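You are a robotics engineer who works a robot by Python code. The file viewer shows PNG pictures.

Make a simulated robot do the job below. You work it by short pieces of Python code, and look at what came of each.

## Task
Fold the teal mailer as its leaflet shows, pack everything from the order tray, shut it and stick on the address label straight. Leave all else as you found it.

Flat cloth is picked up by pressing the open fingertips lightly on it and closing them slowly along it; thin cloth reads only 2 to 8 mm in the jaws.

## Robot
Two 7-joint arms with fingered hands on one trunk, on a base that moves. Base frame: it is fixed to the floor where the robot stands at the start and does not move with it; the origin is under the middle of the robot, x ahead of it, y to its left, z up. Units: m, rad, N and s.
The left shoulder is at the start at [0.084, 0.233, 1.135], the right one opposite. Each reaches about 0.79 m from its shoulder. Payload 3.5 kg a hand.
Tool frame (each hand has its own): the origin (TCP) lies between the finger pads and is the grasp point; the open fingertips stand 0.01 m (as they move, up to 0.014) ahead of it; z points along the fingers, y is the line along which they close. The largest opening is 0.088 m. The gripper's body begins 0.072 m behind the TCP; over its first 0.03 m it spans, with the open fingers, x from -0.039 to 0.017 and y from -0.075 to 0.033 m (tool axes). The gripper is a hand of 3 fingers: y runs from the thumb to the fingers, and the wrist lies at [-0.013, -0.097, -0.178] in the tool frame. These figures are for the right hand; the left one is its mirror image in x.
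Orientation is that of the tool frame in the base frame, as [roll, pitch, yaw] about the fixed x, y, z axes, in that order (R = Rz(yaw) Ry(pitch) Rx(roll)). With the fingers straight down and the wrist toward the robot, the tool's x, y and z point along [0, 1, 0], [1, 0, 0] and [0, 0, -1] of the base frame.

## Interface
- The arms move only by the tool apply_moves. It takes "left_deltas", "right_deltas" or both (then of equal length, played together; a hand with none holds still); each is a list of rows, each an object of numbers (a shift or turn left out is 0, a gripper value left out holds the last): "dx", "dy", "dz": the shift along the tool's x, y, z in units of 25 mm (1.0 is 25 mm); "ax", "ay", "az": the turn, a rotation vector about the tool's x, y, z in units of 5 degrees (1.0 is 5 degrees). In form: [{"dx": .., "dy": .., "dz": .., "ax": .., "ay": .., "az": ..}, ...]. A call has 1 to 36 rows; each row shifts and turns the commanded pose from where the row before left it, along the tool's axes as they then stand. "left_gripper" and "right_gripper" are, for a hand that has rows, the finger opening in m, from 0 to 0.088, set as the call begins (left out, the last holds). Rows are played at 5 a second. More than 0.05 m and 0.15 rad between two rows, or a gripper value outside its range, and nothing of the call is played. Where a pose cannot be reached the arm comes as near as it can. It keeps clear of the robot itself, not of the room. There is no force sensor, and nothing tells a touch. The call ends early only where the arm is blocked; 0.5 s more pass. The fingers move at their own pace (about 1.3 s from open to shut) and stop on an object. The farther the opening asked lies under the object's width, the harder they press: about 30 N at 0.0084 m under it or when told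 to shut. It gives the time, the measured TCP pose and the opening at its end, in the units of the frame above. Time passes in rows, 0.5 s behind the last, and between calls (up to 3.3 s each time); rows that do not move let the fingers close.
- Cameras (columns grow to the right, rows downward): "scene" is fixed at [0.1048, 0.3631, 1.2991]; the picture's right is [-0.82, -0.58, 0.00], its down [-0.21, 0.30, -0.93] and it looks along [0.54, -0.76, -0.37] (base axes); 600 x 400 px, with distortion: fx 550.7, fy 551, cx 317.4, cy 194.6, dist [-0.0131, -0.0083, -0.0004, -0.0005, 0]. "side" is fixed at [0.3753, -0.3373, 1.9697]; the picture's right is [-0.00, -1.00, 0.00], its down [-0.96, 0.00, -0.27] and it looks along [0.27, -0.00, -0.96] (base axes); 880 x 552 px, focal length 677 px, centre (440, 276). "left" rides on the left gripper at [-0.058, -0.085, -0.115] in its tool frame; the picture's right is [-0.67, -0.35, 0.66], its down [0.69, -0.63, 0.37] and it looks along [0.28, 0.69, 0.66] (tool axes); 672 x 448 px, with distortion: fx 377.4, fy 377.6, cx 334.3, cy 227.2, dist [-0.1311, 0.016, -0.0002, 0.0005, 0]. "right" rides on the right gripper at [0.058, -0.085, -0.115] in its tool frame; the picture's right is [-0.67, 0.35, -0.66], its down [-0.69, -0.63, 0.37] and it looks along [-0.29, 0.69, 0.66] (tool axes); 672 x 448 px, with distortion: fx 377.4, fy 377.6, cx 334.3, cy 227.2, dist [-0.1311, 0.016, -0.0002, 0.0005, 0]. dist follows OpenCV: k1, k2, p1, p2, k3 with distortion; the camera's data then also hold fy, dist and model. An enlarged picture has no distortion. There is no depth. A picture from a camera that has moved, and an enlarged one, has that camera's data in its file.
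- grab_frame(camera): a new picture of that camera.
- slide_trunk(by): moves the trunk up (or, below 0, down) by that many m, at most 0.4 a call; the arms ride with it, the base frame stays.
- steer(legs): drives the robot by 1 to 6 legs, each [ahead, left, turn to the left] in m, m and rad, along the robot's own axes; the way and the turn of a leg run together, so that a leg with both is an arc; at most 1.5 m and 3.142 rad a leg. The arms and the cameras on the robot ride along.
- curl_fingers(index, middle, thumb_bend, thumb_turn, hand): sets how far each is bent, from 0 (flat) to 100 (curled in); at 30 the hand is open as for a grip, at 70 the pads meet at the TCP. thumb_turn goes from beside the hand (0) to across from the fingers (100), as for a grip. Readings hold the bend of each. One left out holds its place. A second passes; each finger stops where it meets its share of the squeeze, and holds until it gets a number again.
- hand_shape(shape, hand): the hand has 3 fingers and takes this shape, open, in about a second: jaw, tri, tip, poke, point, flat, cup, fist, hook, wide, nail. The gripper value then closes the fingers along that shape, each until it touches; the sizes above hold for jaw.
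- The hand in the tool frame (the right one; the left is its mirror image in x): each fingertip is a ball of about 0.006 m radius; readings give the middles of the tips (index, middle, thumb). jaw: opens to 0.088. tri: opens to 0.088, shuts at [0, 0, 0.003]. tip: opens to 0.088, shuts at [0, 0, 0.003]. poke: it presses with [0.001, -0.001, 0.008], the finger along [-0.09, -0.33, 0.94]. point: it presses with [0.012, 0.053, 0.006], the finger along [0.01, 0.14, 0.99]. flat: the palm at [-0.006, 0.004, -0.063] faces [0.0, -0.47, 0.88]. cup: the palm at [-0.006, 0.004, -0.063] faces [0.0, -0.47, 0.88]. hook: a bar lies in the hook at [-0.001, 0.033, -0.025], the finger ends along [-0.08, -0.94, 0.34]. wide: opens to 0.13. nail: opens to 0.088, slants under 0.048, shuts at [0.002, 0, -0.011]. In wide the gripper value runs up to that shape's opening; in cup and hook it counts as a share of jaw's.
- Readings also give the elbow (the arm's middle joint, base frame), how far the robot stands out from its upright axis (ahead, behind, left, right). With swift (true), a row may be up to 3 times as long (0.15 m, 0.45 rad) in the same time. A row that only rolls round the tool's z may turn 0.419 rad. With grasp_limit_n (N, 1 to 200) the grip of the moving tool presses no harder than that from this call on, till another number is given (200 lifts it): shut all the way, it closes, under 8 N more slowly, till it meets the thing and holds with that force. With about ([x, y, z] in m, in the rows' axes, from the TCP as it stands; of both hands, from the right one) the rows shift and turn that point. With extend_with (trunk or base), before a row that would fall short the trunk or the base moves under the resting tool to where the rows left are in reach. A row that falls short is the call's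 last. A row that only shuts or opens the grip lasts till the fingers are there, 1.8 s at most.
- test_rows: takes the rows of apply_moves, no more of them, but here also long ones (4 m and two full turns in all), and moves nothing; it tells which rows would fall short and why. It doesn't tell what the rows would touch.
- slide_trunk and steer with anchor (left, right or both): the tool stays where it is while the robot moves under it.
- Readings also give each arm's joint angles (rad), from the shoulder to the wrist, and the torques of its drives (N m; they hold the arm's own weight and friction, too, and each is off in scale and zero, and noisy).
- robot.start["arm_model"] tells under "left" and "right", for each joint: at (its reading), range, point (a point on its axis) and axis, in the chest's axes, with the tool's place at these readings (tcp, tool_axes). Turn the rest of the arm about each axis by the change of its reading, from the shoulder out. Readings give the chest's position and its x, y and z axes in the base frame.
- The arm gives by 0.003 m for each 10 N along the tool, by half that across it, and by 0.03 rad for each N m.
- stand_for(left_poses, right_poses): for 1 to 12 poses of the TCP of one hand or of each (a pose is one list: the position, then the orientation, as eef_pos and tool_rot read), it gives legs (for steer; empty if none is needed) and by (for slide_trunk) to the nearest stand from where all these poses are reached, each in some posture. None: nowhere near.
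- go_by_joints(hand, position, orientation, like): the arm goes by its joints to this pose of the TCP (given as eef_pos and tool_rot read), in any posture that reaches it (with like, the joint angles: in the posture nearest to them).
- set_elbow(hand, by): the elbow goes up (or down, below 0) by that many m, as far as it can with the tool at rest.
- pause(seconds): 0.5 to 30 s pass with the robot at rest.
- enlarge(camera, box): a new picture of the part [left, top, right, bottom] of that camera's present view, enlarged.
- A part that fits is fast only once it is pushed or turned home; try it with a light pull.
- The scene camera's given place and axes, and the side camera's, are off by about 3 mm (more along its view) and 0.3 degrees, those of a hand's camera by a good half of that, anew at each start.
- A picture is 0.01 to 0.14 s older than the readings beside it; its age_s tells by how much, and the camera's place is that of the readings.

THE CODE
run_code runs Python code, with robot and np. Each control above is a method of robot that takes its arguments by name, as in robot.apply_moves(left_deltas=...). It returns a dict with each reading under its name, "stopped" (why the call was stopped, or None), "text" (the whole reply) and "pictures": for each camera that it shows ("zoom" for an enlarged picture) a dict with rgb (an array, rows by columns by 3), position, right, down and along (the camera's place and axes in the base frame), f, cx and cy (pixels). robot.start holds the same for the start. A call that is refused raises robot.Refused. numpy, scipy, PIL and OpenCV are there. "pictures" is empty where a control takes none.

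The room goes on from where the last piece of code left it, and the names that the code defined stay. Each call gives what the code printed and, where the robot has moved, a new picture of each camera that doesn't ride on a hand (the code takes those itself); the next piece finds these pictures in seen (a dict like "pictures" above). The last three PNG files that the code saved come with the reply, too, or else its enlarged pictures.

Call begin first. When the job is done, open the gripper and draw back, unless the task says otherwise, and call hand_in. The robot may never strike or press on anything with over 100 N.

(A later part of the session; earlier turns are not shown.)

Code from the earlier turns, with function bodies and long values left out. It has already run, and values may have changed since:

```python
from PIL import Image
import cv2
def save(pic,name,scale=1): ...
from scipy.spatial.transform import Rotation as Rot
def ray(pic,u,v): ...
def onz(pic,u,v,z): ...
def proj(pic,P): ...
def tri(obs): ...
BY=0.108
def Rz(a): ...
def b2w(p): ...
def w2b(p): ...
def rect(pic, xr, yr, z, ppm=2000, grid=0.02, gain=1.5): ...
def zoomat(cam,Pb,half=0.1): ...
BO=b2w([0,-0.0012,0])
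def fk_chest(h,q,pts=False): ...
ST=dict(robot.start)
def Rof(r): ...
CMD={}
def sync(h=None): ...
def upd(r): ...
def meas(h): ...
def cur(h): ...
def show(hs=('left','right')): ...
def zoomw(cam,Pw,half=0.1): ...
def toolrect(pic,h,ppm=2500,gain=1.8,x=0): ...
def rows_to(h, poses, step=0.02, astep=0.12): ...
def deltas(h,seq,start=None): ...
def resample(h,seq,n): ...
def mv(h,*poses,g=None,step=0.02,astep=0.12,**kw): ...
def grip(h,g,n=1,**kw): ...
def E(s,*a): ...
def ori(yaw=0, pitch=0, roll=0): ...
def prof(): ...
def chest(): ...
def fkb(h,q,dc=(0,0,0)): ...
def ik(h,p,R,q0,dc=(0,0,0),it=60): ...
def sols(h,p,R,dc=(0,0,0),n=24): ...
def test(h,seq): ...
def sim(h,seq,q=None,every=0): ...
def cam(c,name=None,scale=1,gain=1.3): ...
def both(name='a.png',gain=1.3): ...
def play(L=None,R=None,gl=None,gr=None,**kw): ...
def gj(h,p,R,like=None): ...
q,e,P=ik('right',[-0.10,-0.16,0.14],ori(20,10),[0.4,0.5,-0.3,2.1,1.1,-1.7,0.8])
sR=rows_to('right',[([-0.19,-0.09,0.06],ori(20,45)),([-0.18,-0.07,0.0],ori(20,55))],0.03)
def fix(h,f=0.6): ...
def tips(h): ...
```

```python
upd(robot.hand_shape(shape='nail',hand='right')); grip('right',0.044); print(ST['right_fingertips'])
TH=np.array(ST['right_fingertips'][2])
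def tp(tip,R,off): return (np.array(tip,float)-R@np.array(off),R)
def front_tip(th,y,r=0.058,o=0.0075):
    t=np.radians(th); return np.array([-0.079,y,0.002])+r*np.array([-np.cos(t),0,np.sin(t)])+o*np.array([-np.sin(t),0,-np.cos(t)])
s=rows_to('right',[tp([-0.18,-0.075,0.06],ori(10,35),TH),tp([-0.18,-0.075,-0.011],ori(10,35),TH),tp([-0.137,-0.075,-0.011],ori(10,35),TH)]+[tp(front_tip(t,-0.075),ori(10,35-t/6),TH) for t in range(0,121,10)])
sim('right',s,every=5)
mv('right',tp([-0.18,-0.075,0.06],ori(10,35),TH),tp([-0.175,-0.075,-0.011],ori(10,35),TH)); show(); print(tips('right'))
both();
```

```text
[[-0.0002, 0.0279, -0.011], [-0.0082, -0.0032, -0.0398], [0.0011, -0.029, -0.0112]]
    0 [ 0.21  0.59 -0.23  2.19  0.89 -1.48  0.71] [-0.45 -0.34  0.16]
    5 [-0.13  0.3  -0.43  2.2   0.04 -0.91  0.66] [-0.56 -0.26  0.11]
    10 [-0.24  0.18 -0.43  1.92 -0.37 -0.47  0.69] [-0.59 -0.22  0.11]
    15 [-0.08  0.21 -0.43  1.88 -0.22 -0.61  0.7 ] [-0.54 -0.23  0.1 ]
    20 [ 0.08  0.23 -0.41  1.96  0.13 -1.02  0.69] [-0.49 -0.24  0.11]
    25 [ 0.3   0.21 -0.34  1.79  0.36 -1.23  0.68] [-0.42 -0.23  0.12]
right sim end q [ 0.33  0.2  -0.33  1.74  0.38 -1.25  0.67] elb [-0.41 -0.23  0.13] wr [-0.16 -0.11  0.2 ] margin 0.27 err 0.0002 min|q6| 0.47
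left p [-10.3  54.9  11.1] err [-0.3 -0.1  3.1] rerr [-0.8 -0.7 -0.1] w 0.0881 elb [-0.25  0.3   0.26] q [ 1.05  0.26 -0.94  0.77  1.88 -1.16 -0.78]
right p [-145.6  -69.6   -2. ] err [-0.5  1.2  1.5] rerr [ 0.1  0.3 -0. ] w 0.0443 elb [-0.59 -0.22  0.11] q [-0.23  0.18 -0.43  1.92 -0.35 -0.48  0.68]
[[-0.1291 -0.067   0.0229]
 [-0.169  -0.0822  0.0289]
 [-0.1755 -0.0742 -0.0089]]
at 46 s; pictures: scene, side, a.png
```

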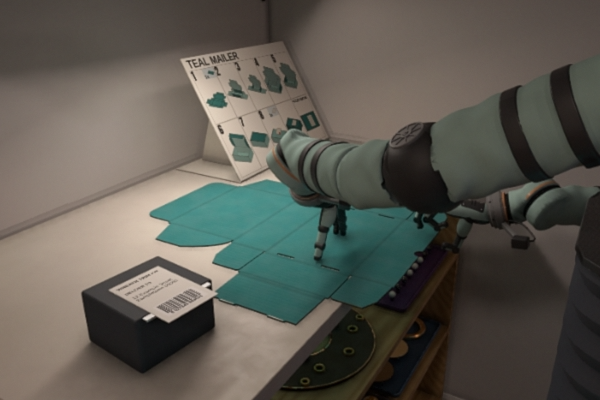

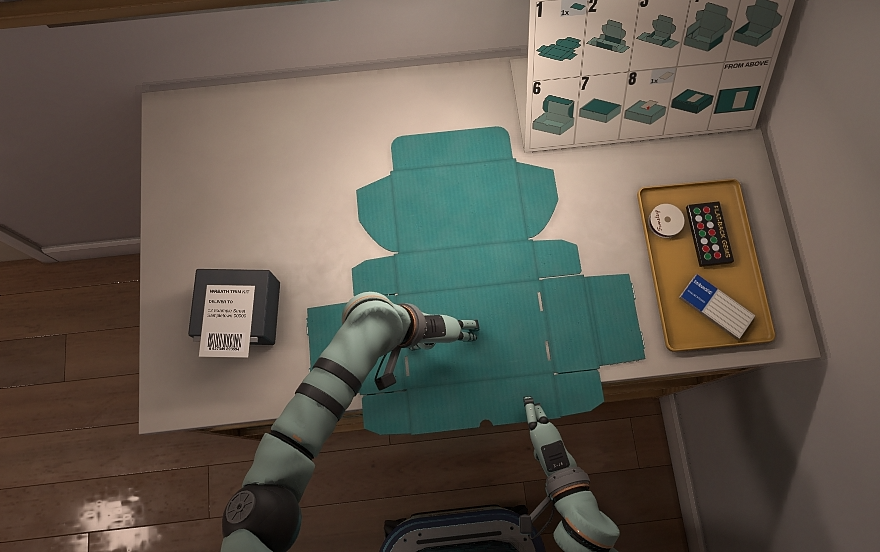

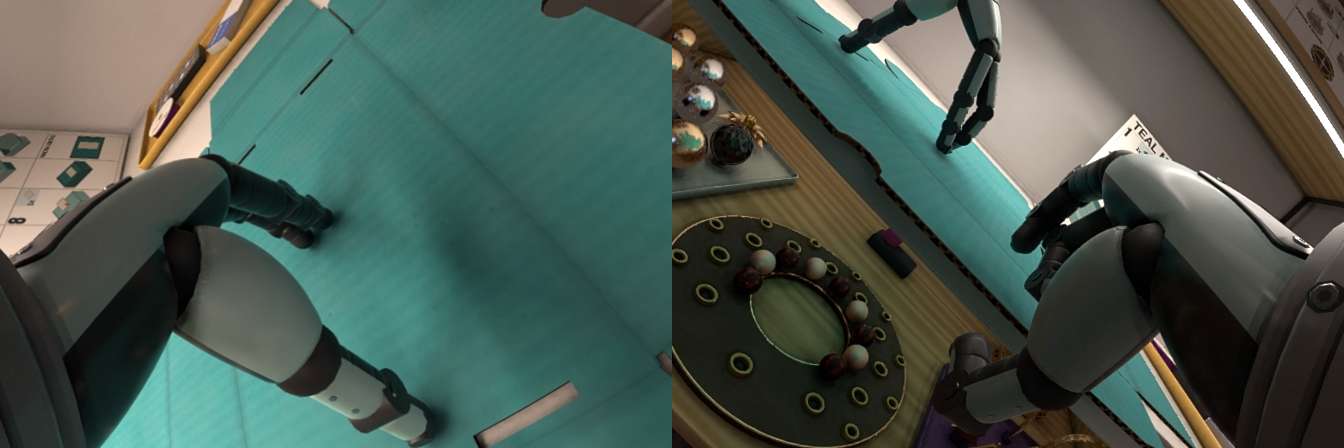

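```python
ANG=dict(F=0,B=0,FL=0,FR=0,BL=0,BR=0,SL=0,SR=0,PL=0,PR=0,IL=0,IR=0,LID=0,T=0,DL=0,DR=0)
def mir(P): return [(x,-y) for x,y in P]
PAN={'base':(None,None,None,[(-79,-123),(-79,123),(79,123),(79,-123)]),
 'F':('base',(-79,0),(0,1),[(-79,-120),(-152,-120),(-152,-11),(-141,0),(-152,11),(-152,120),(-79,120)]),
 'B':('base',(79,0),(0,-1),[(79,-120),(152.5,-120),(152.5,120),(79,120)]),
 'LID':('B',(152.5,0),(0,-1),[(152.5,-112),(307,-112),(307,112),(152.5,112)]),
 'T':('LID',(307,0),(0,-1),[(307,-107),(356,-107),(368,-101),(373.5,-88),(373.5,88),(368,101),(356,107),(307,107)])}
_s={'F':('F',120,[(-82.5,120),(-82.5,190.5),(-86.5,194.5),(-134,194.5),(-146,170),(-150,120)]),
    'B':('B',120,[(82.5,120),(82.5,190.5),(86.5,194.5),(134,194.5),(146,170),(150,120)]),
    'S':('base',123,[(-80,123),(-80,196.3),(80,196.3),(80,123)]),
    'P':('S*',196.3,[(-76,196.3),(-76,203),(76,203),(76,196.3)]),
    'I':('P*',203,[(-76,203),(-73.3,273.8),(-57,273.8),(-55,277),(-29,277),(-27,273.8),(27,273.8),(29,277),(55,277),(57,273.8),(73.3,273.8),(76,203)]),
    'D':('LID',112,[(155,112),(159,127),(170,142),(193,161),(220,175.5),(277,175.5),(300,112)])}
for k,(par,y,P) in _s.items():
    PAN[k+'L']=(par.replace('*','L'),(0,y),(1,0),P); PAN[k+'R']=(par.replace('*','R'),(0,-y),(-1,0),mir(P))
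ZH=0.002
def ptf(n,A):
    par,p,a,_=PAN[n]
    if par is None: return np.eye(3),np.zeros(3)
    R,t=ptf(par,A); p=np.array([p[0]/1000,p[1]/1000,ZH]); Ri=Rot.from_rotvec(np.array([a[0],a[1],0.])*np.radians(A[n])).as_matrix()
    return R@Ri, R@(p-Ri@p)+t
def ppt(n,x,y,o=0,A=None,**kw):
    # flat coords in mm, o = offset to the inner side in mm -> box frame m
    A=dict(A or ANG,**kw); R,t=ptf(n,A); return R@np.array([x/1000,y/1000,ZH+o/1000])+t
def overlay(pic,scale=1,gain=1.3,names=None,**kw):
    A=dict(ANG,**kw); im=np.clip(np.asarray(pic['rgb'])*float(gain),0,255).astype(np.uint8)
    if scale!=1: im=cv2.resize(im,None,fx=scale,fy=scale,interpolation=cv2.INTER_CUBIC)
    im=im.copy()
    for n in names or PAN:
        P=[ppt(n,x,y,0,A) for x,y in PAN[n][3]]; P.append(P[0])
        for a,b in zip(P[:-1],P[1:]):
            Q=np.array([b2w(a+(b-a)*t) for t in np.linspace(0,1,9)])
            D=Q-pic['position']; Z=D@pic['along']; ok=(Z>0.02)&(np.linalg.norm(D,axis=1)<Z*1.75)
            uv=(proj(pic,Q)+0.0)*scale+(scale-1)/2
            for i in range(8):
                if ok[i] and ok[i+1]: cv2.line(im,tuple(int(v*8) for v in uv[i]),tuple(int(v*8) for v in uv[i+1]),(255,60,255),1,cv2.LINE_AA,3)
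    return im
def sv(name,*ims):
    H=max(i.shape[0] for i in ims); Image.fromarray(np.hstack([np.pad(i,((0,H-i.shape[0]),(0,0),(0,0))) for i in ims])).save(name)
def fitang(pic,n,xy,uv,key,rng=(-30,200),**kw):
    best=min(((np.linalg.norm(proj(pic,b2w(ppt(n,*xy,**dict(kw,**{key:a}))))[0]-uv),a) for a in np.arange(*rng,0.5))); return best[1],round(best[0],1)
fix('right')
mv('right',tp([-0.137,-0.075,-0.011],ori(10,35),TH),*[tp(front_tip(t,-0.075),ori(10,35-t/6),TH) for t in range(0,91,6)],step=0.01); show(); print(ST['right_joint torques'],ST['right_fingertips'])
l=cam('left');r=cam('right'); sv('a.png',overlay(l,F=90),overlay(r,F=90))
```

```text
left p [-9.4 53.1 11.8] err [ 0.6 -1.9  3.8] rerr [-0.8 -0.8  0.2] w 0.0881 elb [-0.25  0.3   0.26] q [ 1.05  0.26 -0.94  0.78  1.87 -1.15 -0.77]
right p [-55.6 -71.2  58.2] err [ 0.1 -0.5 -1.2] rerr [-0.1 -0.3  0.2] w 0.0439 elb [-0.45 -0.23  0.11] q [ 0.2   0.21 -0.36  1.9   0.28 -1.18  0.67]
[9.64, -0.76, 2.11, 6.2, -0.47, 0.85, 0.15] [[-0.0002, 0.0279, -0.011], [-0.0082, -0.0032, -0.0398], [0.0014, -0.0285, -0.0111]]
at 51 s; pictures: scene, side, a.png
```

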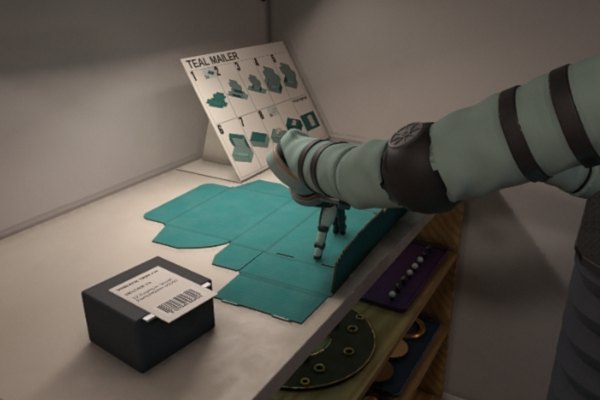

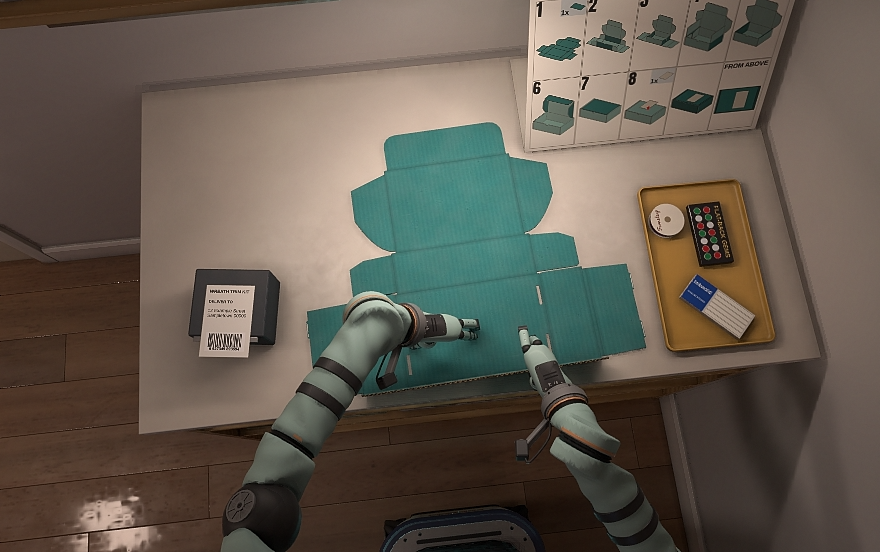

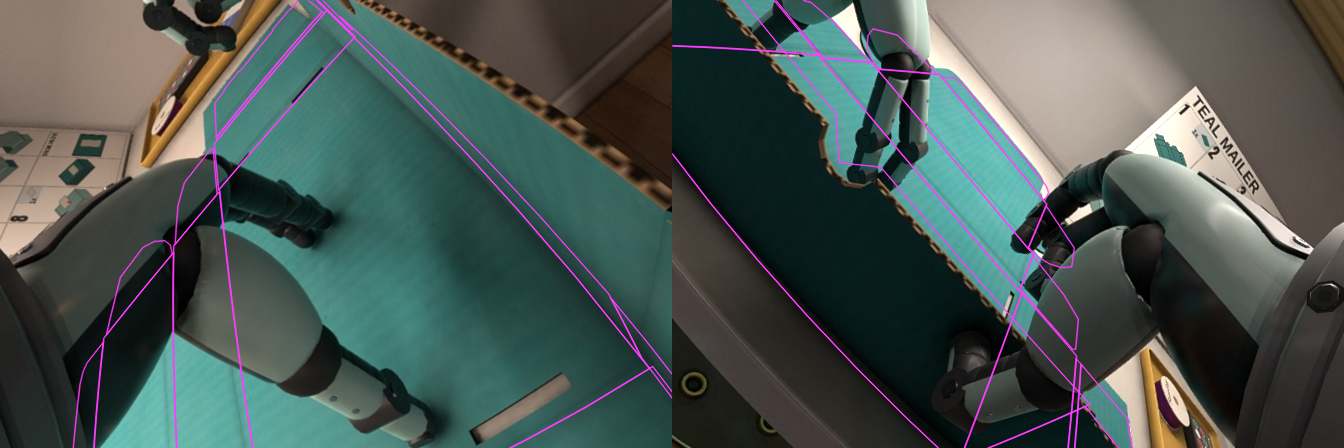

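```python
from scipy.optimize import least_squares
from scipy.ndimage import map_coordinates,gaussian_filter
BO0=BO.copy();BY0=BY
def teal(pic):
    a=gaussian_filter(np.asarray(pic['rgb']).astype(float),(0.7,0.7,0)); return np.clip(((a[...,1]-a[...,0])/(a[...,1]+a[...,0]+8)-0.08)/0.2,0,1)
def edgepts(names):
    out=[]
    for n in names:
        P=np.array(PAN[n][3],float); c=P.mean(0)
        for a,b in zip(P,np.roll(P,-1,0)):
            L=np.linalg.norm(b-a)
            if L<12: continue
            nn=np.array([(b-a)[1],-(b-a)[0]])/L
            if nn@((a+b)/2-c)<0: nn=-nn
            for t in np.arange(4,L-3,6): out.append((n,a+(b-a)*t/L,(b-a)/L,nn))
    return out
def fit(pics,keys=(),pose=True,names=None,rng=(20,10,5,3),apply=True,verbose=True):
    global BO,BY
    E_=edgepts(names or list(PAN)); T=[teal(p) for p in pics]
    nm=np.array([e[0] for e in E_]); XY=np.array([e[1] for e in E_]); TT=np.array([e[2] for e in E_]); NN=np.array([e[3] for e in E_])
    def pts(x,XY):
        A=dict(ANG,**{k:x[3+i] for i,k in enumerate(keys)}); out=np.zeros((len(XY),3))
        for n in set(nm):
            R,t=ptf(n,A); m=nm==n; out[m]=np.c_[XY[m]/1000,np.full(m.sum(),ZH)]@R.T+t
        if pose: out=out@E('z',x[2]).T+[x[0]/1000,x[1]/1000,0]
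        return out@Rz(BY).T+BO
    x=np.r_[0,0,0,[ANG[k] for k in keys]].astype(float)
    for rr in rng:
        W=pts(x,XY);W2=pts(x,XY+TT);W3=pts(x,XY+NN); obs=[]
        for pic,t in zip(pics,T):
            uv=proj(pic,W); tg=proj(pic,W2)-uv; no=proj(pic,W3)-uv
            n=np.c_[tg[:,1],-tg[:,0]]; n/=np.linalg.norm(n,axis=1)[:,None]+1e-9; n*=np.sign((n*no).sum(1))[:,None]
            D=W-pic['position']; Z=D@pic['along']; ppm=np.median(pic['f']/np.maximum(Z,0.05))/1000
            Rp=max(3,rr*ppm); s=np.linspace(-Rp,Rp,61); d=max(1.5,1.2*ppm)
            def samp(o): return map_coordinates(t,[uv[:,1,None]+n[:,1,None]*(s+o),uv[:,0,None]+n[:,0,None]*(s+o)],order=1,cval=np.nan)
            g=np.nan_to_num(samp(-d)-samp(d),nan=-1); gm=g.max(1); w=np.clip(g-gm[:,None]*0.8,0,None)*(np.abs(s[None]-s[g.argmax(1)][:,None])<2*d)
            so=(w*s).sum(1)/(w.sum(1)+1e-9); ok=(gm>0.5)&(Z>0.03)&(np.linalg.norm(D,axis=1)<Z*1.6)
            obs.append((pic,ok,uv+n*so[:,None],n,1000*np.maximum(Z,0.03)/pic['f']))
        def res(x_):
            W=pts(x_,XY); return np.concatenate([(((proj(p,W)-u)*n).sum(1)*sc)[ok] for p,ok,u,n,sc in obs]+[0.02*(x_-x)])
        sol=least_squares(res,x,loss='cauchy',f_scale=max(0.7,rr/6)); x=sol.x
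    if verbose: print('fit',x[:3].round(1) if pose else '',{k:round(float(x[3+i]),1) for i,k in enumerate(keys)},'n',[int(o[1].sum()) for o in obs],'med %.2f'%np.median(np.abs(sol.fun)))
    if apply:
        for i,k in enumerate(keys): ANG[k]=float(x[3+i])
        if pose: BO=b2w([x[0]/1000,x[1]/1000,0]); BY=BY+np.radians(x[2])
        if verbose and pose: print(' box in table frame',(Rz(-BY0)@(BO-BO0)*1000).round(1),'yaw %.1f'%np.degrees(BY-BY0))
    return x
def zside(c=(0.1,0,0),half=0.3): return zoomat('side',c,half)
def zscene(c=(0.05,0,0.03),half=0.2): return zoomat('scene',c,half)
ANG['F']=78
z1=zside(); z2=zscene()
fit([z1],names=['LID','T','DL','DR','IL','IR','BL','BR'])
l=cam('left');r=cam('right')
fit([r],keys=['F'],pose=False,names=['F']); fit([l],keys=['F'],pose=False,names=['F'])
t1=np.array(ST['right_joint torques'])
p,R=cur('right'); mv('right',(p+[-0.008,0,0],R)); print(np.array(ST['right_joint torques'])-t1)
mv('right',(p+[-0.04,0,-0.015],R),step=0.008); print(np.array(ST['right_joint torques'])-t1)
l=cam('left');r=cam('right');z2=zscene()
sv('a.png',overlay(l),overlay(r)); sv('b.png',overlay(z2,1.5))
```

```text
fit [ 5.6 -1.8  2.5] {} n [226] med 0.38
 box in table frame [ 5.6 -1.8  0. ] yaw 2.5
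fit  {'F': 79.1} n [54] med 2.01
fit  {'F': 81.0} n [21] med 0.11
[-1.04 -0.12 -0.18 -0.52  0.16 -0.18 -0.08]
[-3.41  0.76 -0.63 -1.31  0.44 -0.57 -0.12]
at 53 s; pictures: scene, side, a.png, b.png
```

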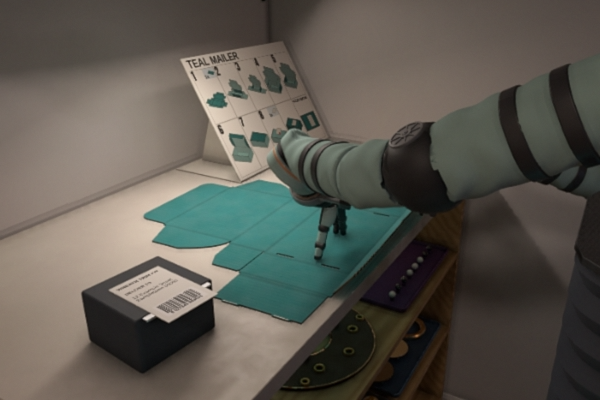

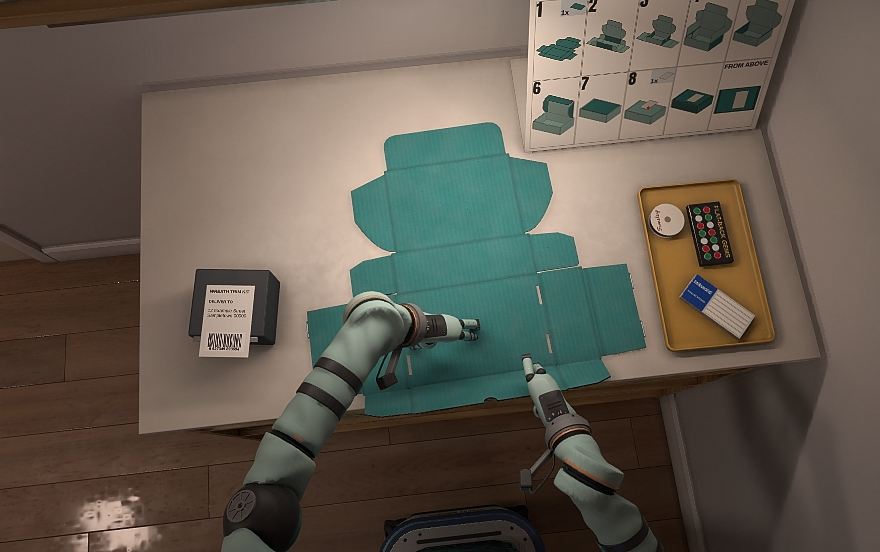

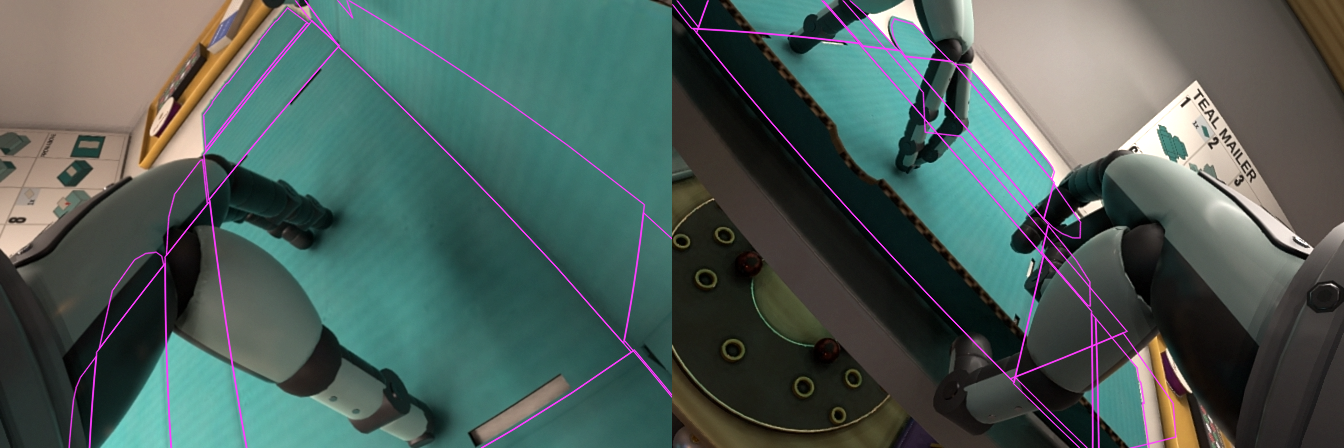

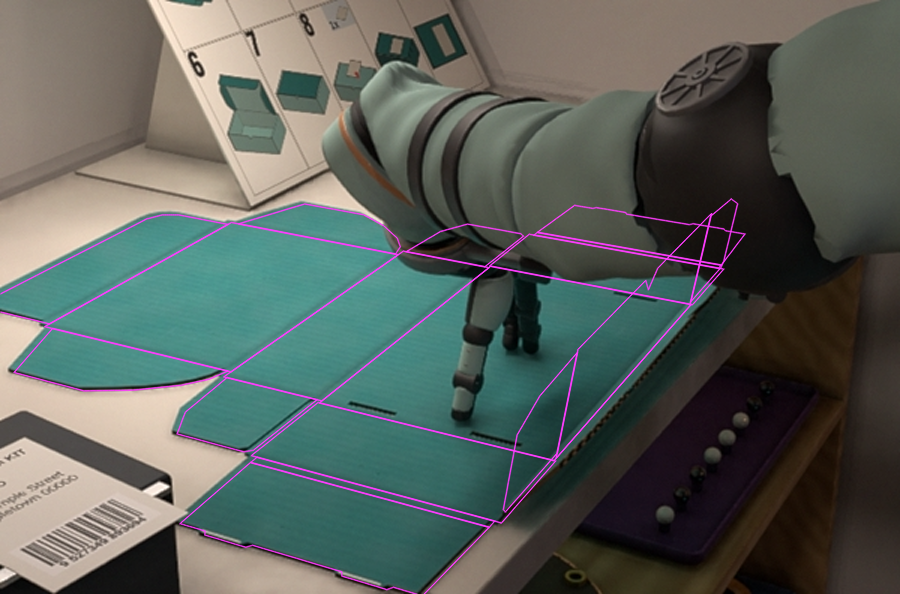

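```python
def scan(pics,key,names,rng=(0,180),step=1.5,**kw):
    # coarse search of one angle by edge evidence, then refine
    E_=edgepts(names); T=[teal(p) for p in pics]; best=[]
    nm=np.array([e[0] for e in E_]); XY=np.array([e[1] for e in E_]); NN=np.array([e[3] for e in E_])
    for a in np.arange(rng[0],rng[1],step):
        A=dict(ANG,**{key:a}); sc=0
        def pts(XY):
            out=np.zeros((len(XY),3))
            for n in set(nm):
                R,t=ptf(n,A); m=nm==n; out[m]=np.c_[XY[m]/1000,np.full(m.sum(),ZH)]@R.T+t
            return out@Rz(BY).T+BO
        Wi=pts(XY-3*NN);Wo=pts(XY+3*NN)
        for p,t in zip(pics,T):
            D=Wi-p['position']; Z=D@p['along']; ok=(Z>0.03)&(np.linalg.norm(D,axis=1)<Z*1.6)
            ui=proj(p,Wi);uo=proj(p,Wo)
            g=map_coordinates(t,ui[:,::-1].T,order=1,cval=np.nan)-map_coordinates(t,uo[:,::-1].T,order=1,cval=np.nan)
            sc+=np.nansum(np.clip(g[ok],0,1))
        best.append((sc,a))
    best.sort(reverse=True); ANG[key]=best[0][1]; print(key,[(round(s),a) for s,a in best[:4]]); return best[0][1]
z1=zside((0,0,0),0.2); scan([z1],'F',['F','FL','FR'],(0,90)); print(np.array(ST['right_joint torques'])-t1)
mv('right',tp(front_tip(10,-0.075),ori(10,30),TH),step=0.008); print(np.array(ST['right_joint torques'])-t1)
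z1=zside((0,0,0),0.2); z2=zscene(); scan([z1,z2],'F',['F','FL','FR'],(0,90))
upd(robot.pause(seconds=10))
z1=zside((0,0,0),0.2); z2=zscene(); scan([z1,z2],'F',['F','FL','FR'],(0,90))
sv('b.png',overlay(z1),overlay(z2))
```

```text
F [(65, np.float64(52.5)), (49, np.float64(51.0)), (43, np.float64(54.0)), (21, np.float64(55.5))]
[-3.41  0.76 -0.63 -1.31  0.44 -0.57 -0.12]
[-5.42  0.56 -1.22 -1.88  0.43 -0.72 -0.09]
F [(99, np.float64(34.5)), (87, np.float64(33.0)), (82, np.float64(36.0)), (59, np.float64(31.5))]
F [(98, np.float64(34.5)), (89, np.float64(33.0)), (75, np.float64(36.0)), (64, np.float64(31.5))]
at 64 s; pictures: scene, side, b.png
```

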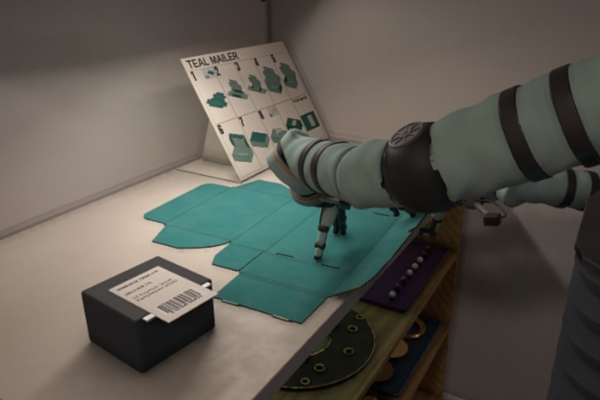

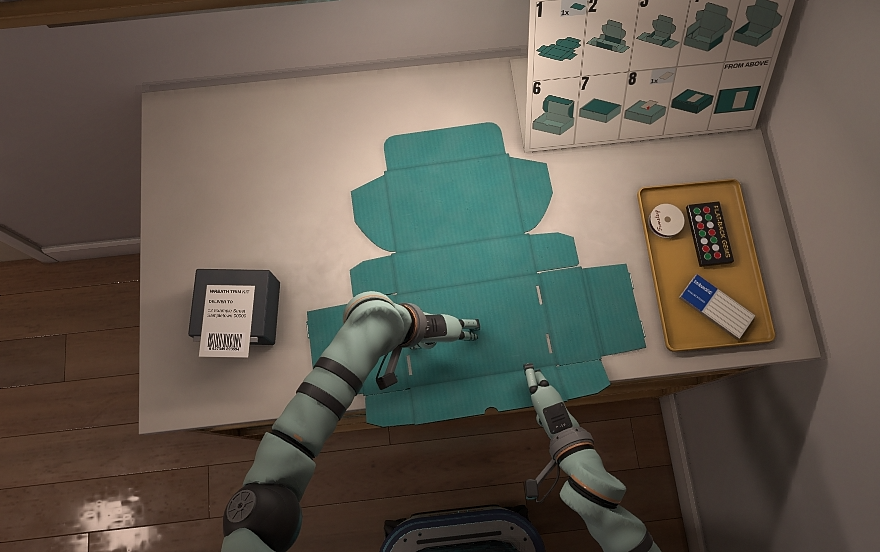

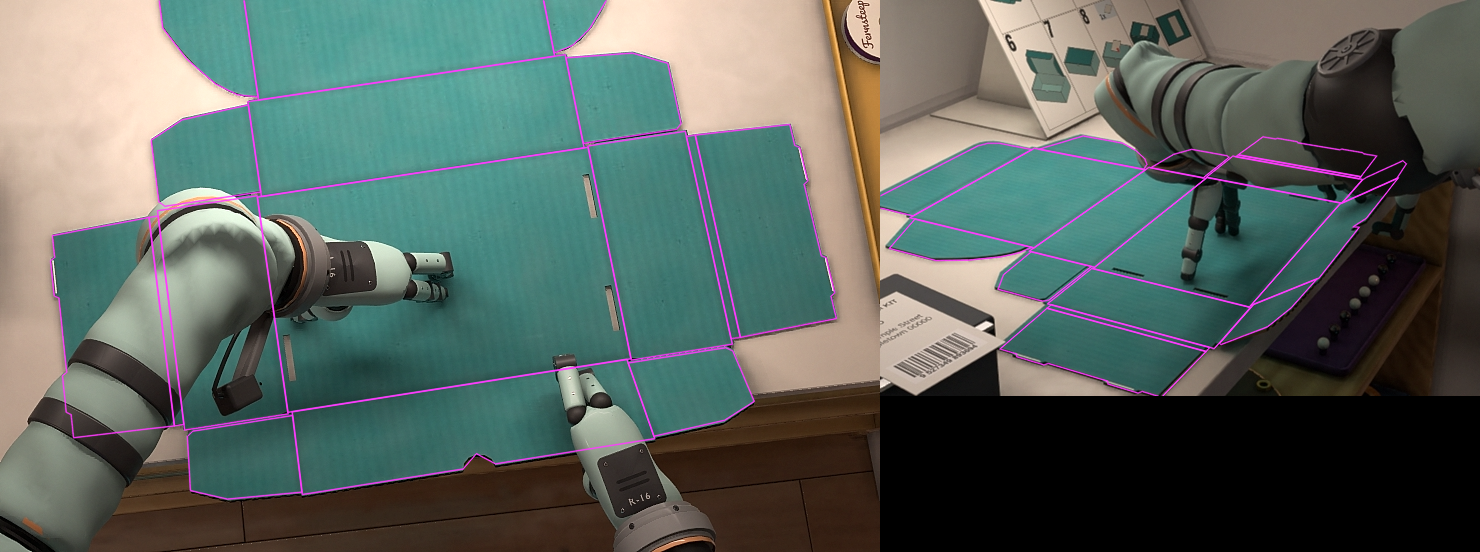

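```python
p,R=cur('left')
mv('left',(p+[0,0,0.02],R),([0.035,0.032,0.028],ori(-85))); fix('left')
mv('left',([0.035,0.032,0.0065],ori(-85)),step=0.006)
fix('right')
arc=[tp(front_tip(t,-0.062),ori(3,35-t/5),TH) for t in range(20,136,5)]
sim('right',rows_to('right',arc,0.01))
mv('right',*arc,step=0.01); show()
z1=zside(); fit([z1],names=['LID','T','DL','DR','IL','IR','BL','BR'])
z1=zside((0,0,0),0.2); z2=zscene(); scan([z1,z2],'F',['F','FL','FR'],(100,170))
sv('b.png',overlay(z2,1.3))
```

```text
ENDED: ['time: 65.2', 'left hand out of reach, approached as far as the arm can: row 4 (row 4: the arm is stretched; short by 0.017 m and 0.017 rad)', "left joints allow a turn about the tool's z of: [0.0, 0.0]"]
left p [20.8 38.  29.4] err [-14.2   6.    1.4] rerr [-0.2 -0.2 -1. ] w 0.088 elb [-0.23  0.23  0.3 ] q [ 1.25  0.04 -0.84  0.25  1.97 -1.21 -1.  ]
Traceback (most recent call last):
  File "code20", line 3, in <module>
    mv('left',(p+[0,0,0.02],R),([0.035,0.032,0.028],ori(-85))); fix('left')
    ~~^^^^^^^^^^^^^^^^^^^^^^^^^^^^^^^^^^^^^^^^^^^^^^^^^^^^^^^^
  File "code9", line 65, in mv
    return play(L=s,gl=g,**kw) if h=='left' else play(R=s,gr=g,**kw)
           ~~~~^^^^^^^^^^^^^^^
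  File "code13", line 22, in play
    raise RuntimeError('move ended early')
RuntimeError: move ended early
at 65 s; pictures: scene, side
```

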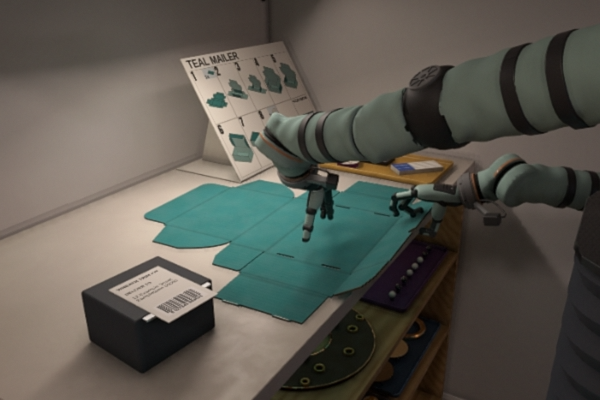

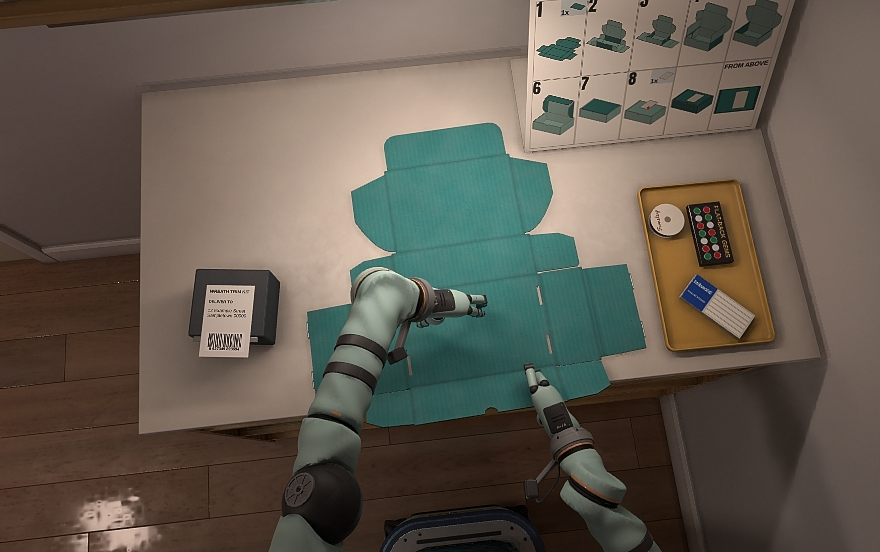

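```python
upd(robot.steer(legs=[[0.07,0,0]],anchor='both')); sync(); show(); print(chest()[1])
mv('left',([0.035,0.032,0.028],ori(-85))); fix('left')
mv('left',([0.035,0.032,0.0065],ori(-85)),step=0.006)
arc=[tp(front_tip(t,-0.062),ori(3,35-t/5),TH) for t in range(20,136,5)]
sim('right',rows_to('right',arc,0.01))
mv('right',*arc,step=0.01); show()
z1=zside(); fit([z1],names=['LID','T','DL','DR','IL','IR','BL','BR'])
z1=zside((0,0,0),0.2); z2=zscene(); scan([z1,z2],'F',['F','FL','FR'],(100,170))
sv('b.png',overlay(z2,1.3))
```

```text
left p [18.1 38.7 30.9] err [0. 0. 0.] rerr [0. 0. 0.] w 0.088 elb [-0.17  0.35  0.26] q [ 1.03  0.38 -1.06  1.12  1.77 -1.08 -0.48]
right p [-108.7  -71.9    8.8] err [0. 0. 0.] rerr [0. 0. 0.] w 0.0439 elb [-0.54 -0.23  0.11] q [-0.25  0.28 -0.47  2.06 -0.16 -0.65  0.65]
[-0.5015  0.0801  0.4009]
right sim end q [ 0.21 -0.03 -0.22  1.84  0.29 -1.46  0.6 ] elb [-0.4  -0.15  0.11] wr [-0.13 -0.08  0.2 ] margin 0.37 err 0.0002 min|q6| 0.68
left p [35.6 29.9 11.7] err [ 0.6 -2.1  5.2] rerr [-1.  -0.4  0.3] w 0.0781 elb [-0.17  0.31  0.25] q [ 1.03  0.28 -1.02  0.91  1.8  -1.06 -0.62]
right p [-13.6 -60.9  44.1] err [-0.6  0.6  2.8] rerr [ 0.2  0.  -0.1] w 0.0435 elb [-0.37 -0.21  0.12] q [ 0.29  0.22 -0.42  1.87  0.41 -1.51  0.92]
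fit [-1.5 -2.7  0.6] {} n [216] med 0.38
 box in table frame [ 4.2 -4.6  0. ] yaw 3.1
F [(157, np.float64(133.0)), (152, np.float64(131.5)), (140, np.float64(134.5)), (117, np.float64(130.0))]
at 76 s; pictures: scene, side, b.png
```

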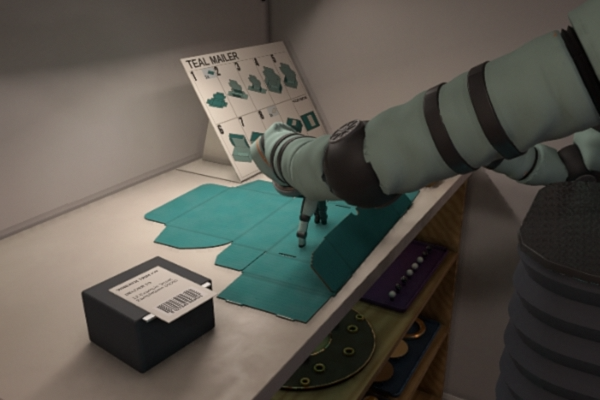

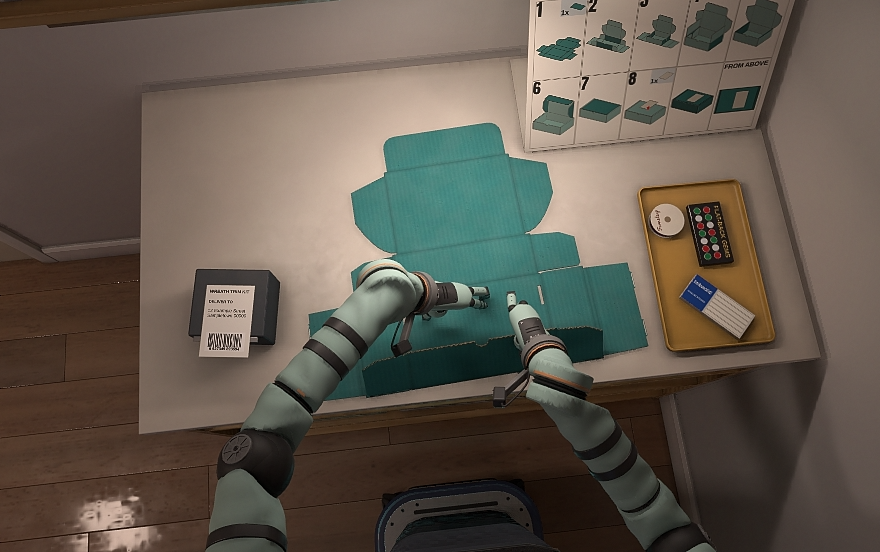

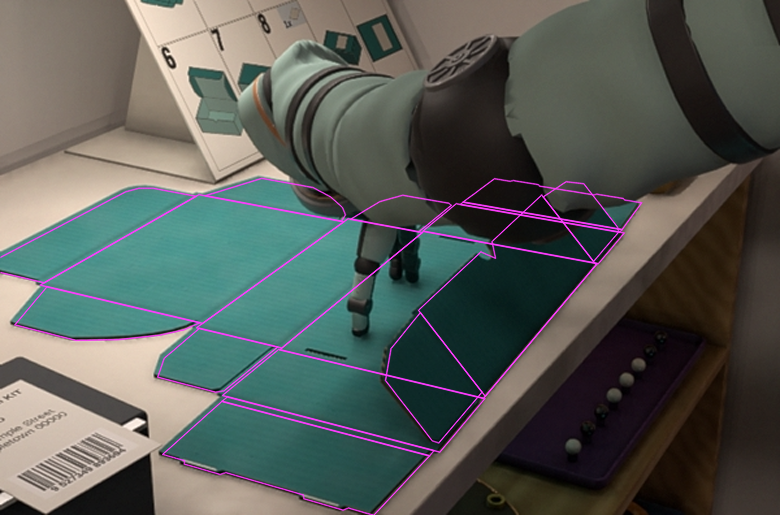

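```python
upd(robot.pause(seconds=3)); print(ST['left_fingertips'],ST['left_bend'])
mv('right',*[tp(front_tip(t,-0.062),ori(3,35-t/5),TH) for t in range(130,40,-10)],step=0.012)
z1=zside((0,0,0),0.2); z2=zscene(); scan([z1,z2],'F',['F','FL','FR'],(40,120))
sv('b.png',overlay(z2,1.3))
```

```text
[[-0.0047, 0.0485, 0.002], [0.0086, 0.0497, 0.0032], [-0.0013, -0.0461, 0.0009]] [30.0, 30.0, 38.0, 97.0]
F [(132, np.float64(92.5)), (98, np.float64(118.0)), (98, np.float64(119.5)), (98, np.float64(94.0))]
at 83 s; pictures: scene, side, b.png
```

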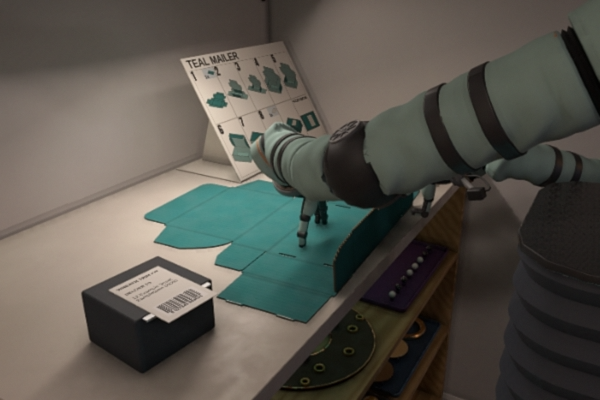

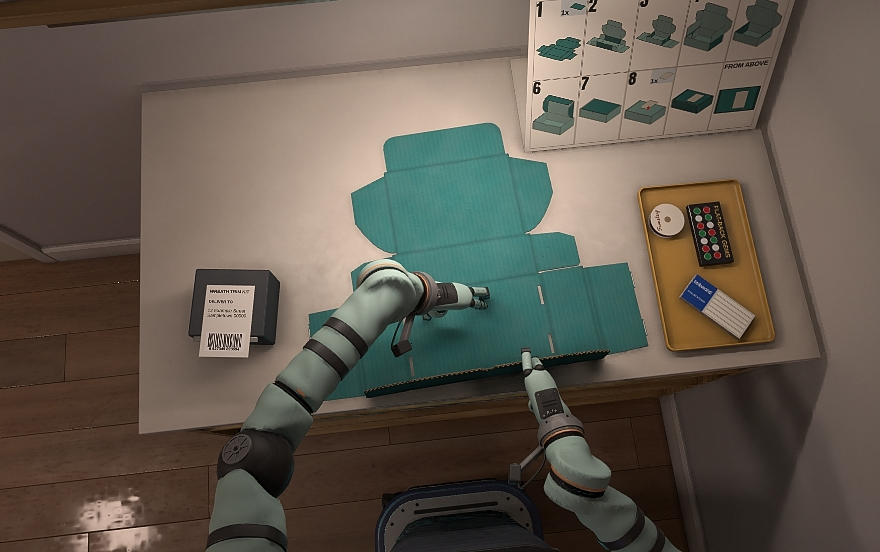

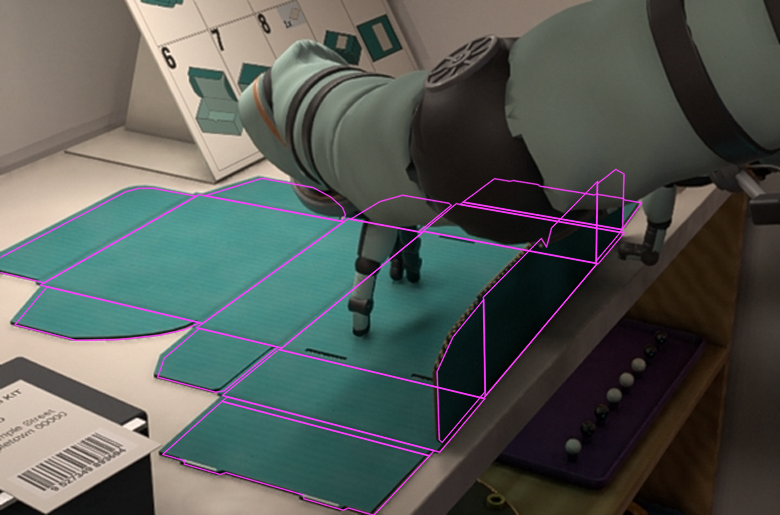

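```python
print(tips('right'))
p,R=cur('right'); mv('right',(p+[0.012,0,0.006],R),(p+[0.015,0,0.06],R),([-0.02,-0.2,0.15],ori(40,10)),step=0.015)
z1=zside((0,0,0),0.2); z2=zscene(); scan([z1,z2],'F',['F','FL','FR'],(60,112)); fit([z1,z2],keys=['F'],pose=False,names=['F','FL','FR'],rng=(4,3))
l=cam('left'); sv('b.png',overlay(z2,1.0),overlay(l)); show()
```

```text
[[-0.0701 -0.0594  0.0677]
 [-0.1103 -0.0691  0.0793]
 [-0.1224 -0.0623  0.0438]]
F [(162, np.float64(96.0)), (115, np.float64(94.5)), (115, np.float64(97.5)), (105, np.float64(111.0))]
fit  {'F': 95.9} n [132, 100] med 0.50
left p [38.3 31.5 12. ] err [ 1.4 -2.7  5.5] rerr [-1.3 -0.3  0.2] w 0.0877 elb [-0.17  0.32  0.25] q [ 1.03  0.28 -1.02  0.92  1.8  -1.06 -0.62]
right p [ -20.1 -199.8  149.2] err [-0.1  0.2 -0.8] rerr [-0.1 -0.   0.2] w 0.0438 elb [-0.37 -0.4   0.26] q [ 0.41  1.01 -0.31  1.88  1.6  -1.16  0.08]
at 90 s; pictures: scene, side, b.png
```

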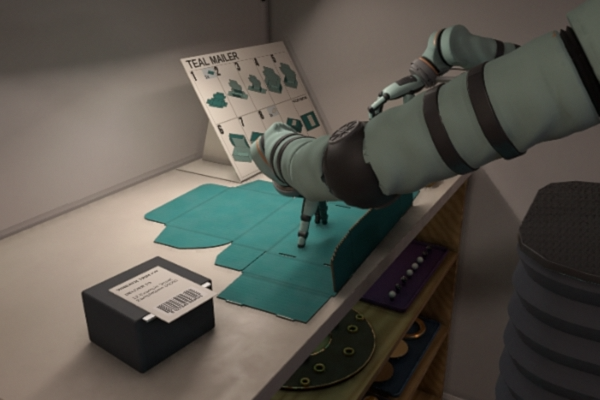

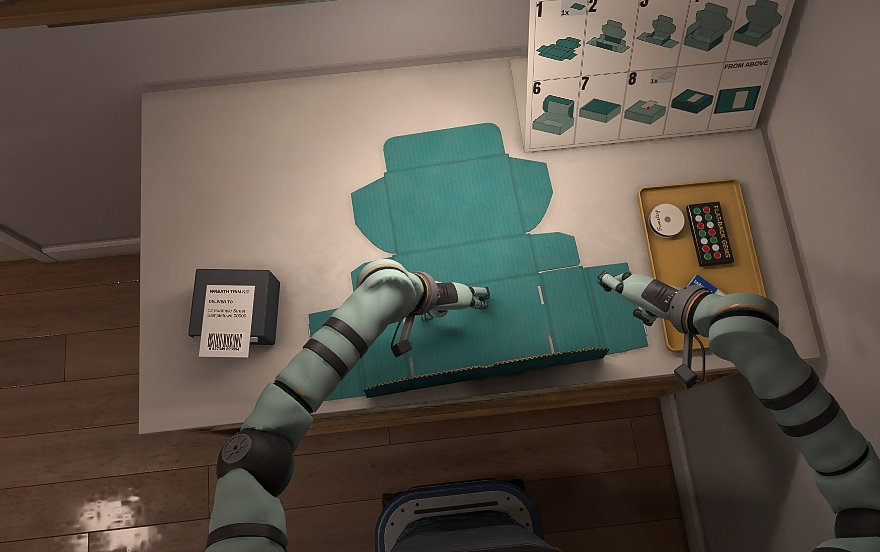

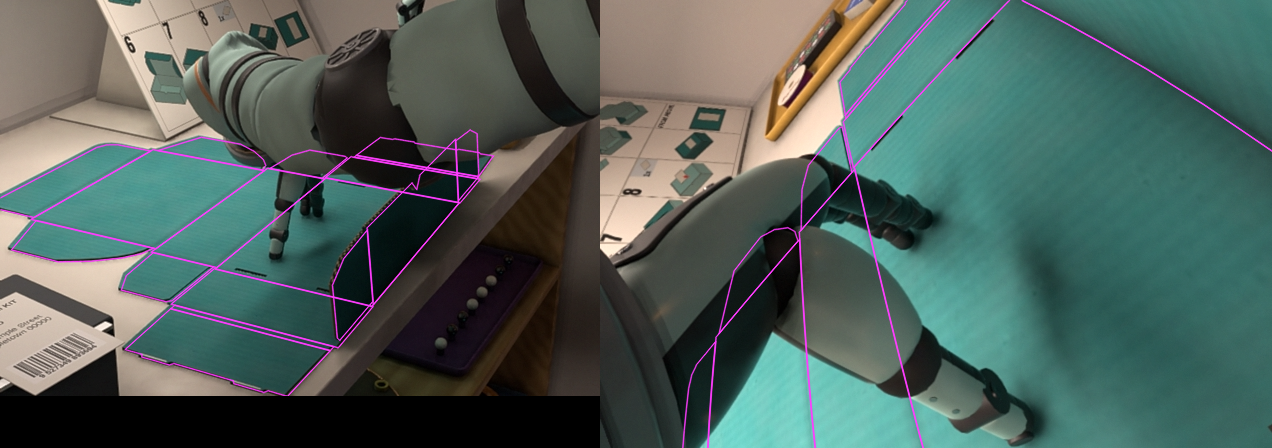

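```python
p,R=cur('left'); mv('left',(p+[0,0,0.05],R))
upd(robot.slide_trunk(by=-0.10,anchor='both')); upd(robot.steer(legs=[[0.06,-0.03,0]],anchor='both')); sync(); show(); print(chest()[1],w2b(list(ST['robot x, y, heading'][:2])+[0.86]))
s=rows_to('right',[tp([0.2,-0.2,0.05],ori(62,6),TH),tp([0.2,-0.18,0.007],ori(62,6),TH)]); q=sim('right',s,every=4); test('right',s)
```

```text
left p [34.3 35.3 54.2] err [0. 0. 0.] rerr [0. 0. 0.] w 0.0875 elb [-0.08  0.39  0.22] q [ 1.19  0.73 -1.03  1.77  1.77 -1.21  0.06]
right p [ -21.1 -199.   148.1] err [0. 0. 0.] rerr [0. 0. 0.] w 0.0438 elb [-0.32 -0.47  0.23] q [ 0.42  1.32 -0.12  2.31  1.71 -1.22  0.5 ]
[-0.4139  0.0528  0.3021] [-0.4249  0.0544  0.    ]
    0 [ 0.48  1.26 -0.19  2.23  1.72 -1.23  0.43] [-0.3  -0.47  0.22]
    4 [ 0.68  1.07 -0.36  1.92  1.76 -1.3   0.17] [-0.24 -0.44  0.19]
    8 [ 0.85  0.88 -0.45  1.54  1.83 -1.37 -0.12] [-0.19 -0.39  0.18]
    12 [ 1.06  0.66 -0.49  1.02  1.89 -1.44 -0.47] [-0.13 -0.32  0.19]
    16 [ 1.11  0.52 -0.49  0.75  1.85 -1.37 -0.68] [-0.11 -0.28  0.18]
right sim end q [ 1.11  0.52 -0.49  0.75  1.85 -1.37 -0.68] elb [-0.11 -0.28  0.18] wr [ 0.17 -0.26  0.17] margin 0.28 err 0.0001 min|q6| 1.23
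every row is in reach
right fingertips at the last pose, as now bent (base frame): [[0.84, -0.492, 0.875], [0.836, -0.527, 0.901], [0.821, -0.546, 0.87]]
at 95 s; pictures: scene, side
```

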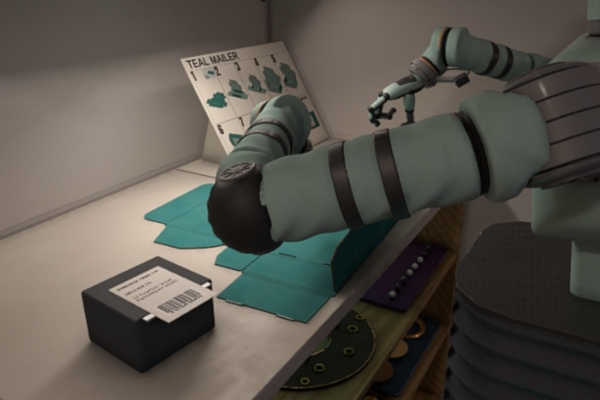

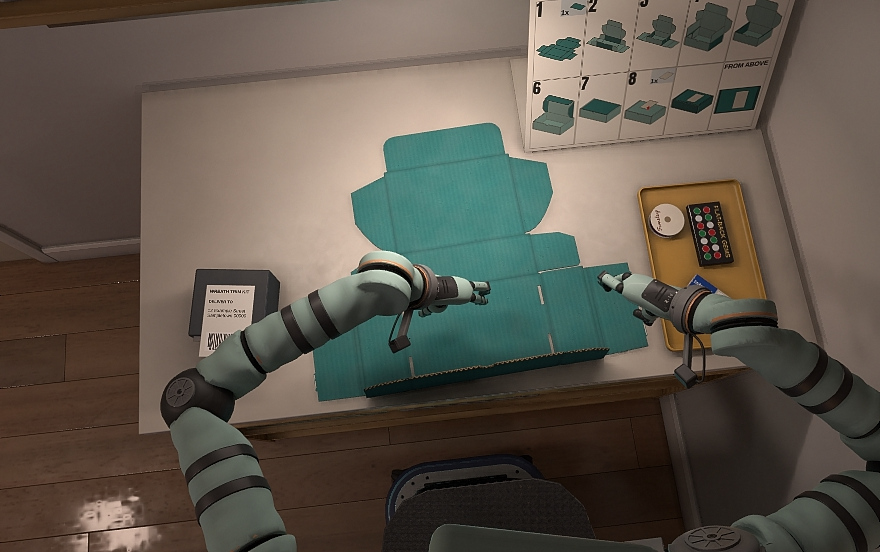

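```python
def b2t(p): return Rz(-BY0)@(b2w(p)-BO0)
def show(hs=('left','right')):
    for h in hs:
        p,R=meas(h); pc,Rc=cur(h)
        print(h,'p',(p*1000).round(1),'err',((p-pc)*1000).round(1),'w',ST[h+'_width'],'elbT',b2t(w2b(ST[h+'_elbow'])).round(2),'q',np.round(ST[h+'_joint angles'],2))
upd(robot.set_elbow(hand='right',by=-0.05))
play(L=rows_to('left',[([-0.02,0.03,0.03],ori(-88,0,13))]),R=rows_to('right',[tp([0.2,-0.19,0.04],ori(62,6),TH)],0.025)); fix('left');fix('right'); show()
z1=zside(); fit([z1],names=['LID','T','DL','DR','IL','IR','BL','BR'])
mv('left',([-0.02,0.03,0.0075],ori(-88,0,13)),step=0.006)
for z in [0.02,0.012,0.010,0.009,0.008,0.007,0.006,0.005]:
    mv('right',tp([0.199,-0.184,z],ori(62,6),TH))
    if z>0.015: fix('right')
    print(z,((meas('right')[0]-cur('right')[0])*1000).round(1),(tips('right')[[0,2],2]*1000).round(1),ST['right_joint torques'])
show()
r=cam('right'); z=zoomw('right',b2w([0.2,-0.175,0.005]),0.045); sv('a.png',overlay(r),overlay(z,names=['T']))
```

```text
left p [-18.3  29.4  29. ] err [ 0.7 -0.2 -0.4] w 0.0875 elbT [-0.11  0.4   0.19] q [ 1.08  0.74 -1.1   2.08  1.31 -1.2   0.28]
right p [ 214.5 -164.5   33.4] err [-0.2 -0.2  0.6] w 0.0438 elbT [-0.1  -0.3   0.18] q [ 1.09  0.52 -0.33  0.86  1.77 -1.52 -0.55]
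fit [-0.1 -0.3  0. ] {} n [227] med 0.45
 box in table frame [ 4.1 -4.8  0. ] yaw 3.1
0.02 [0.4 0.3 0.2] [26.5 21.1] [15.52, 5.58, 2.76, 4.04, 0.25, 0.3, 0.08]
0.012 [-1.3 -0.8  0.6] [18.7 13. ] [14.9, 5.36, 2.79, 4.13, 0.26, 0.24, 0.07]
0.01 [-0.2 -0.7  1.3] [17.4 11.8] [15.16, 5.15, 2.95, 4.26, 0.32, 0.25, 0.08]
0.009 [-2.  -2.3  0.3] [15.4  9.7] [15.23, 4.56, 2.91, 3.99, 0.33, 0.32, 0.08]
0.008 [ 0.2 -1.9  0.4] [14.5  8.8] [14.97, 4.97, 2.87, 4.26, 0.29, 0.25, 0.06]
0.007 [-0.9 -2.9  1. ] [14.1  8.4] [15.25, 4.79, 2.77, 4.21, 0.33, 0.27, 0.07]
0.006 [-1.5 -1.9  0.8] [12.9  7.3] [15.55, 4.44, 2.74, 3.75, 0.28, 0.23, 0.02]
0.005 [ 0.4 -1.9  1.4] [12.5  6.9] [14.0, 4.88, 2.52, 4.01, 0.31, 0.11, 0.08]
left p [-19.7  28.   10.2] err [ 0.3 -2.   2.7] w 0.0847 elbT [-0.12  0.4   0.18] q [ 1.03  0.73 -1.11  2.06  1.25 -1.16  0.26]
right p [ 214.5 -159.9   -1.7] err [ 0.4 -1.9  1.4] w 0.0437 elbT [-0.1  -0.29  0.17] q [ 1.07  0.48 -0.33  0.78  1.74 -1.46 -0.65]
at 106 s; pictures: scene, side, a.png
```

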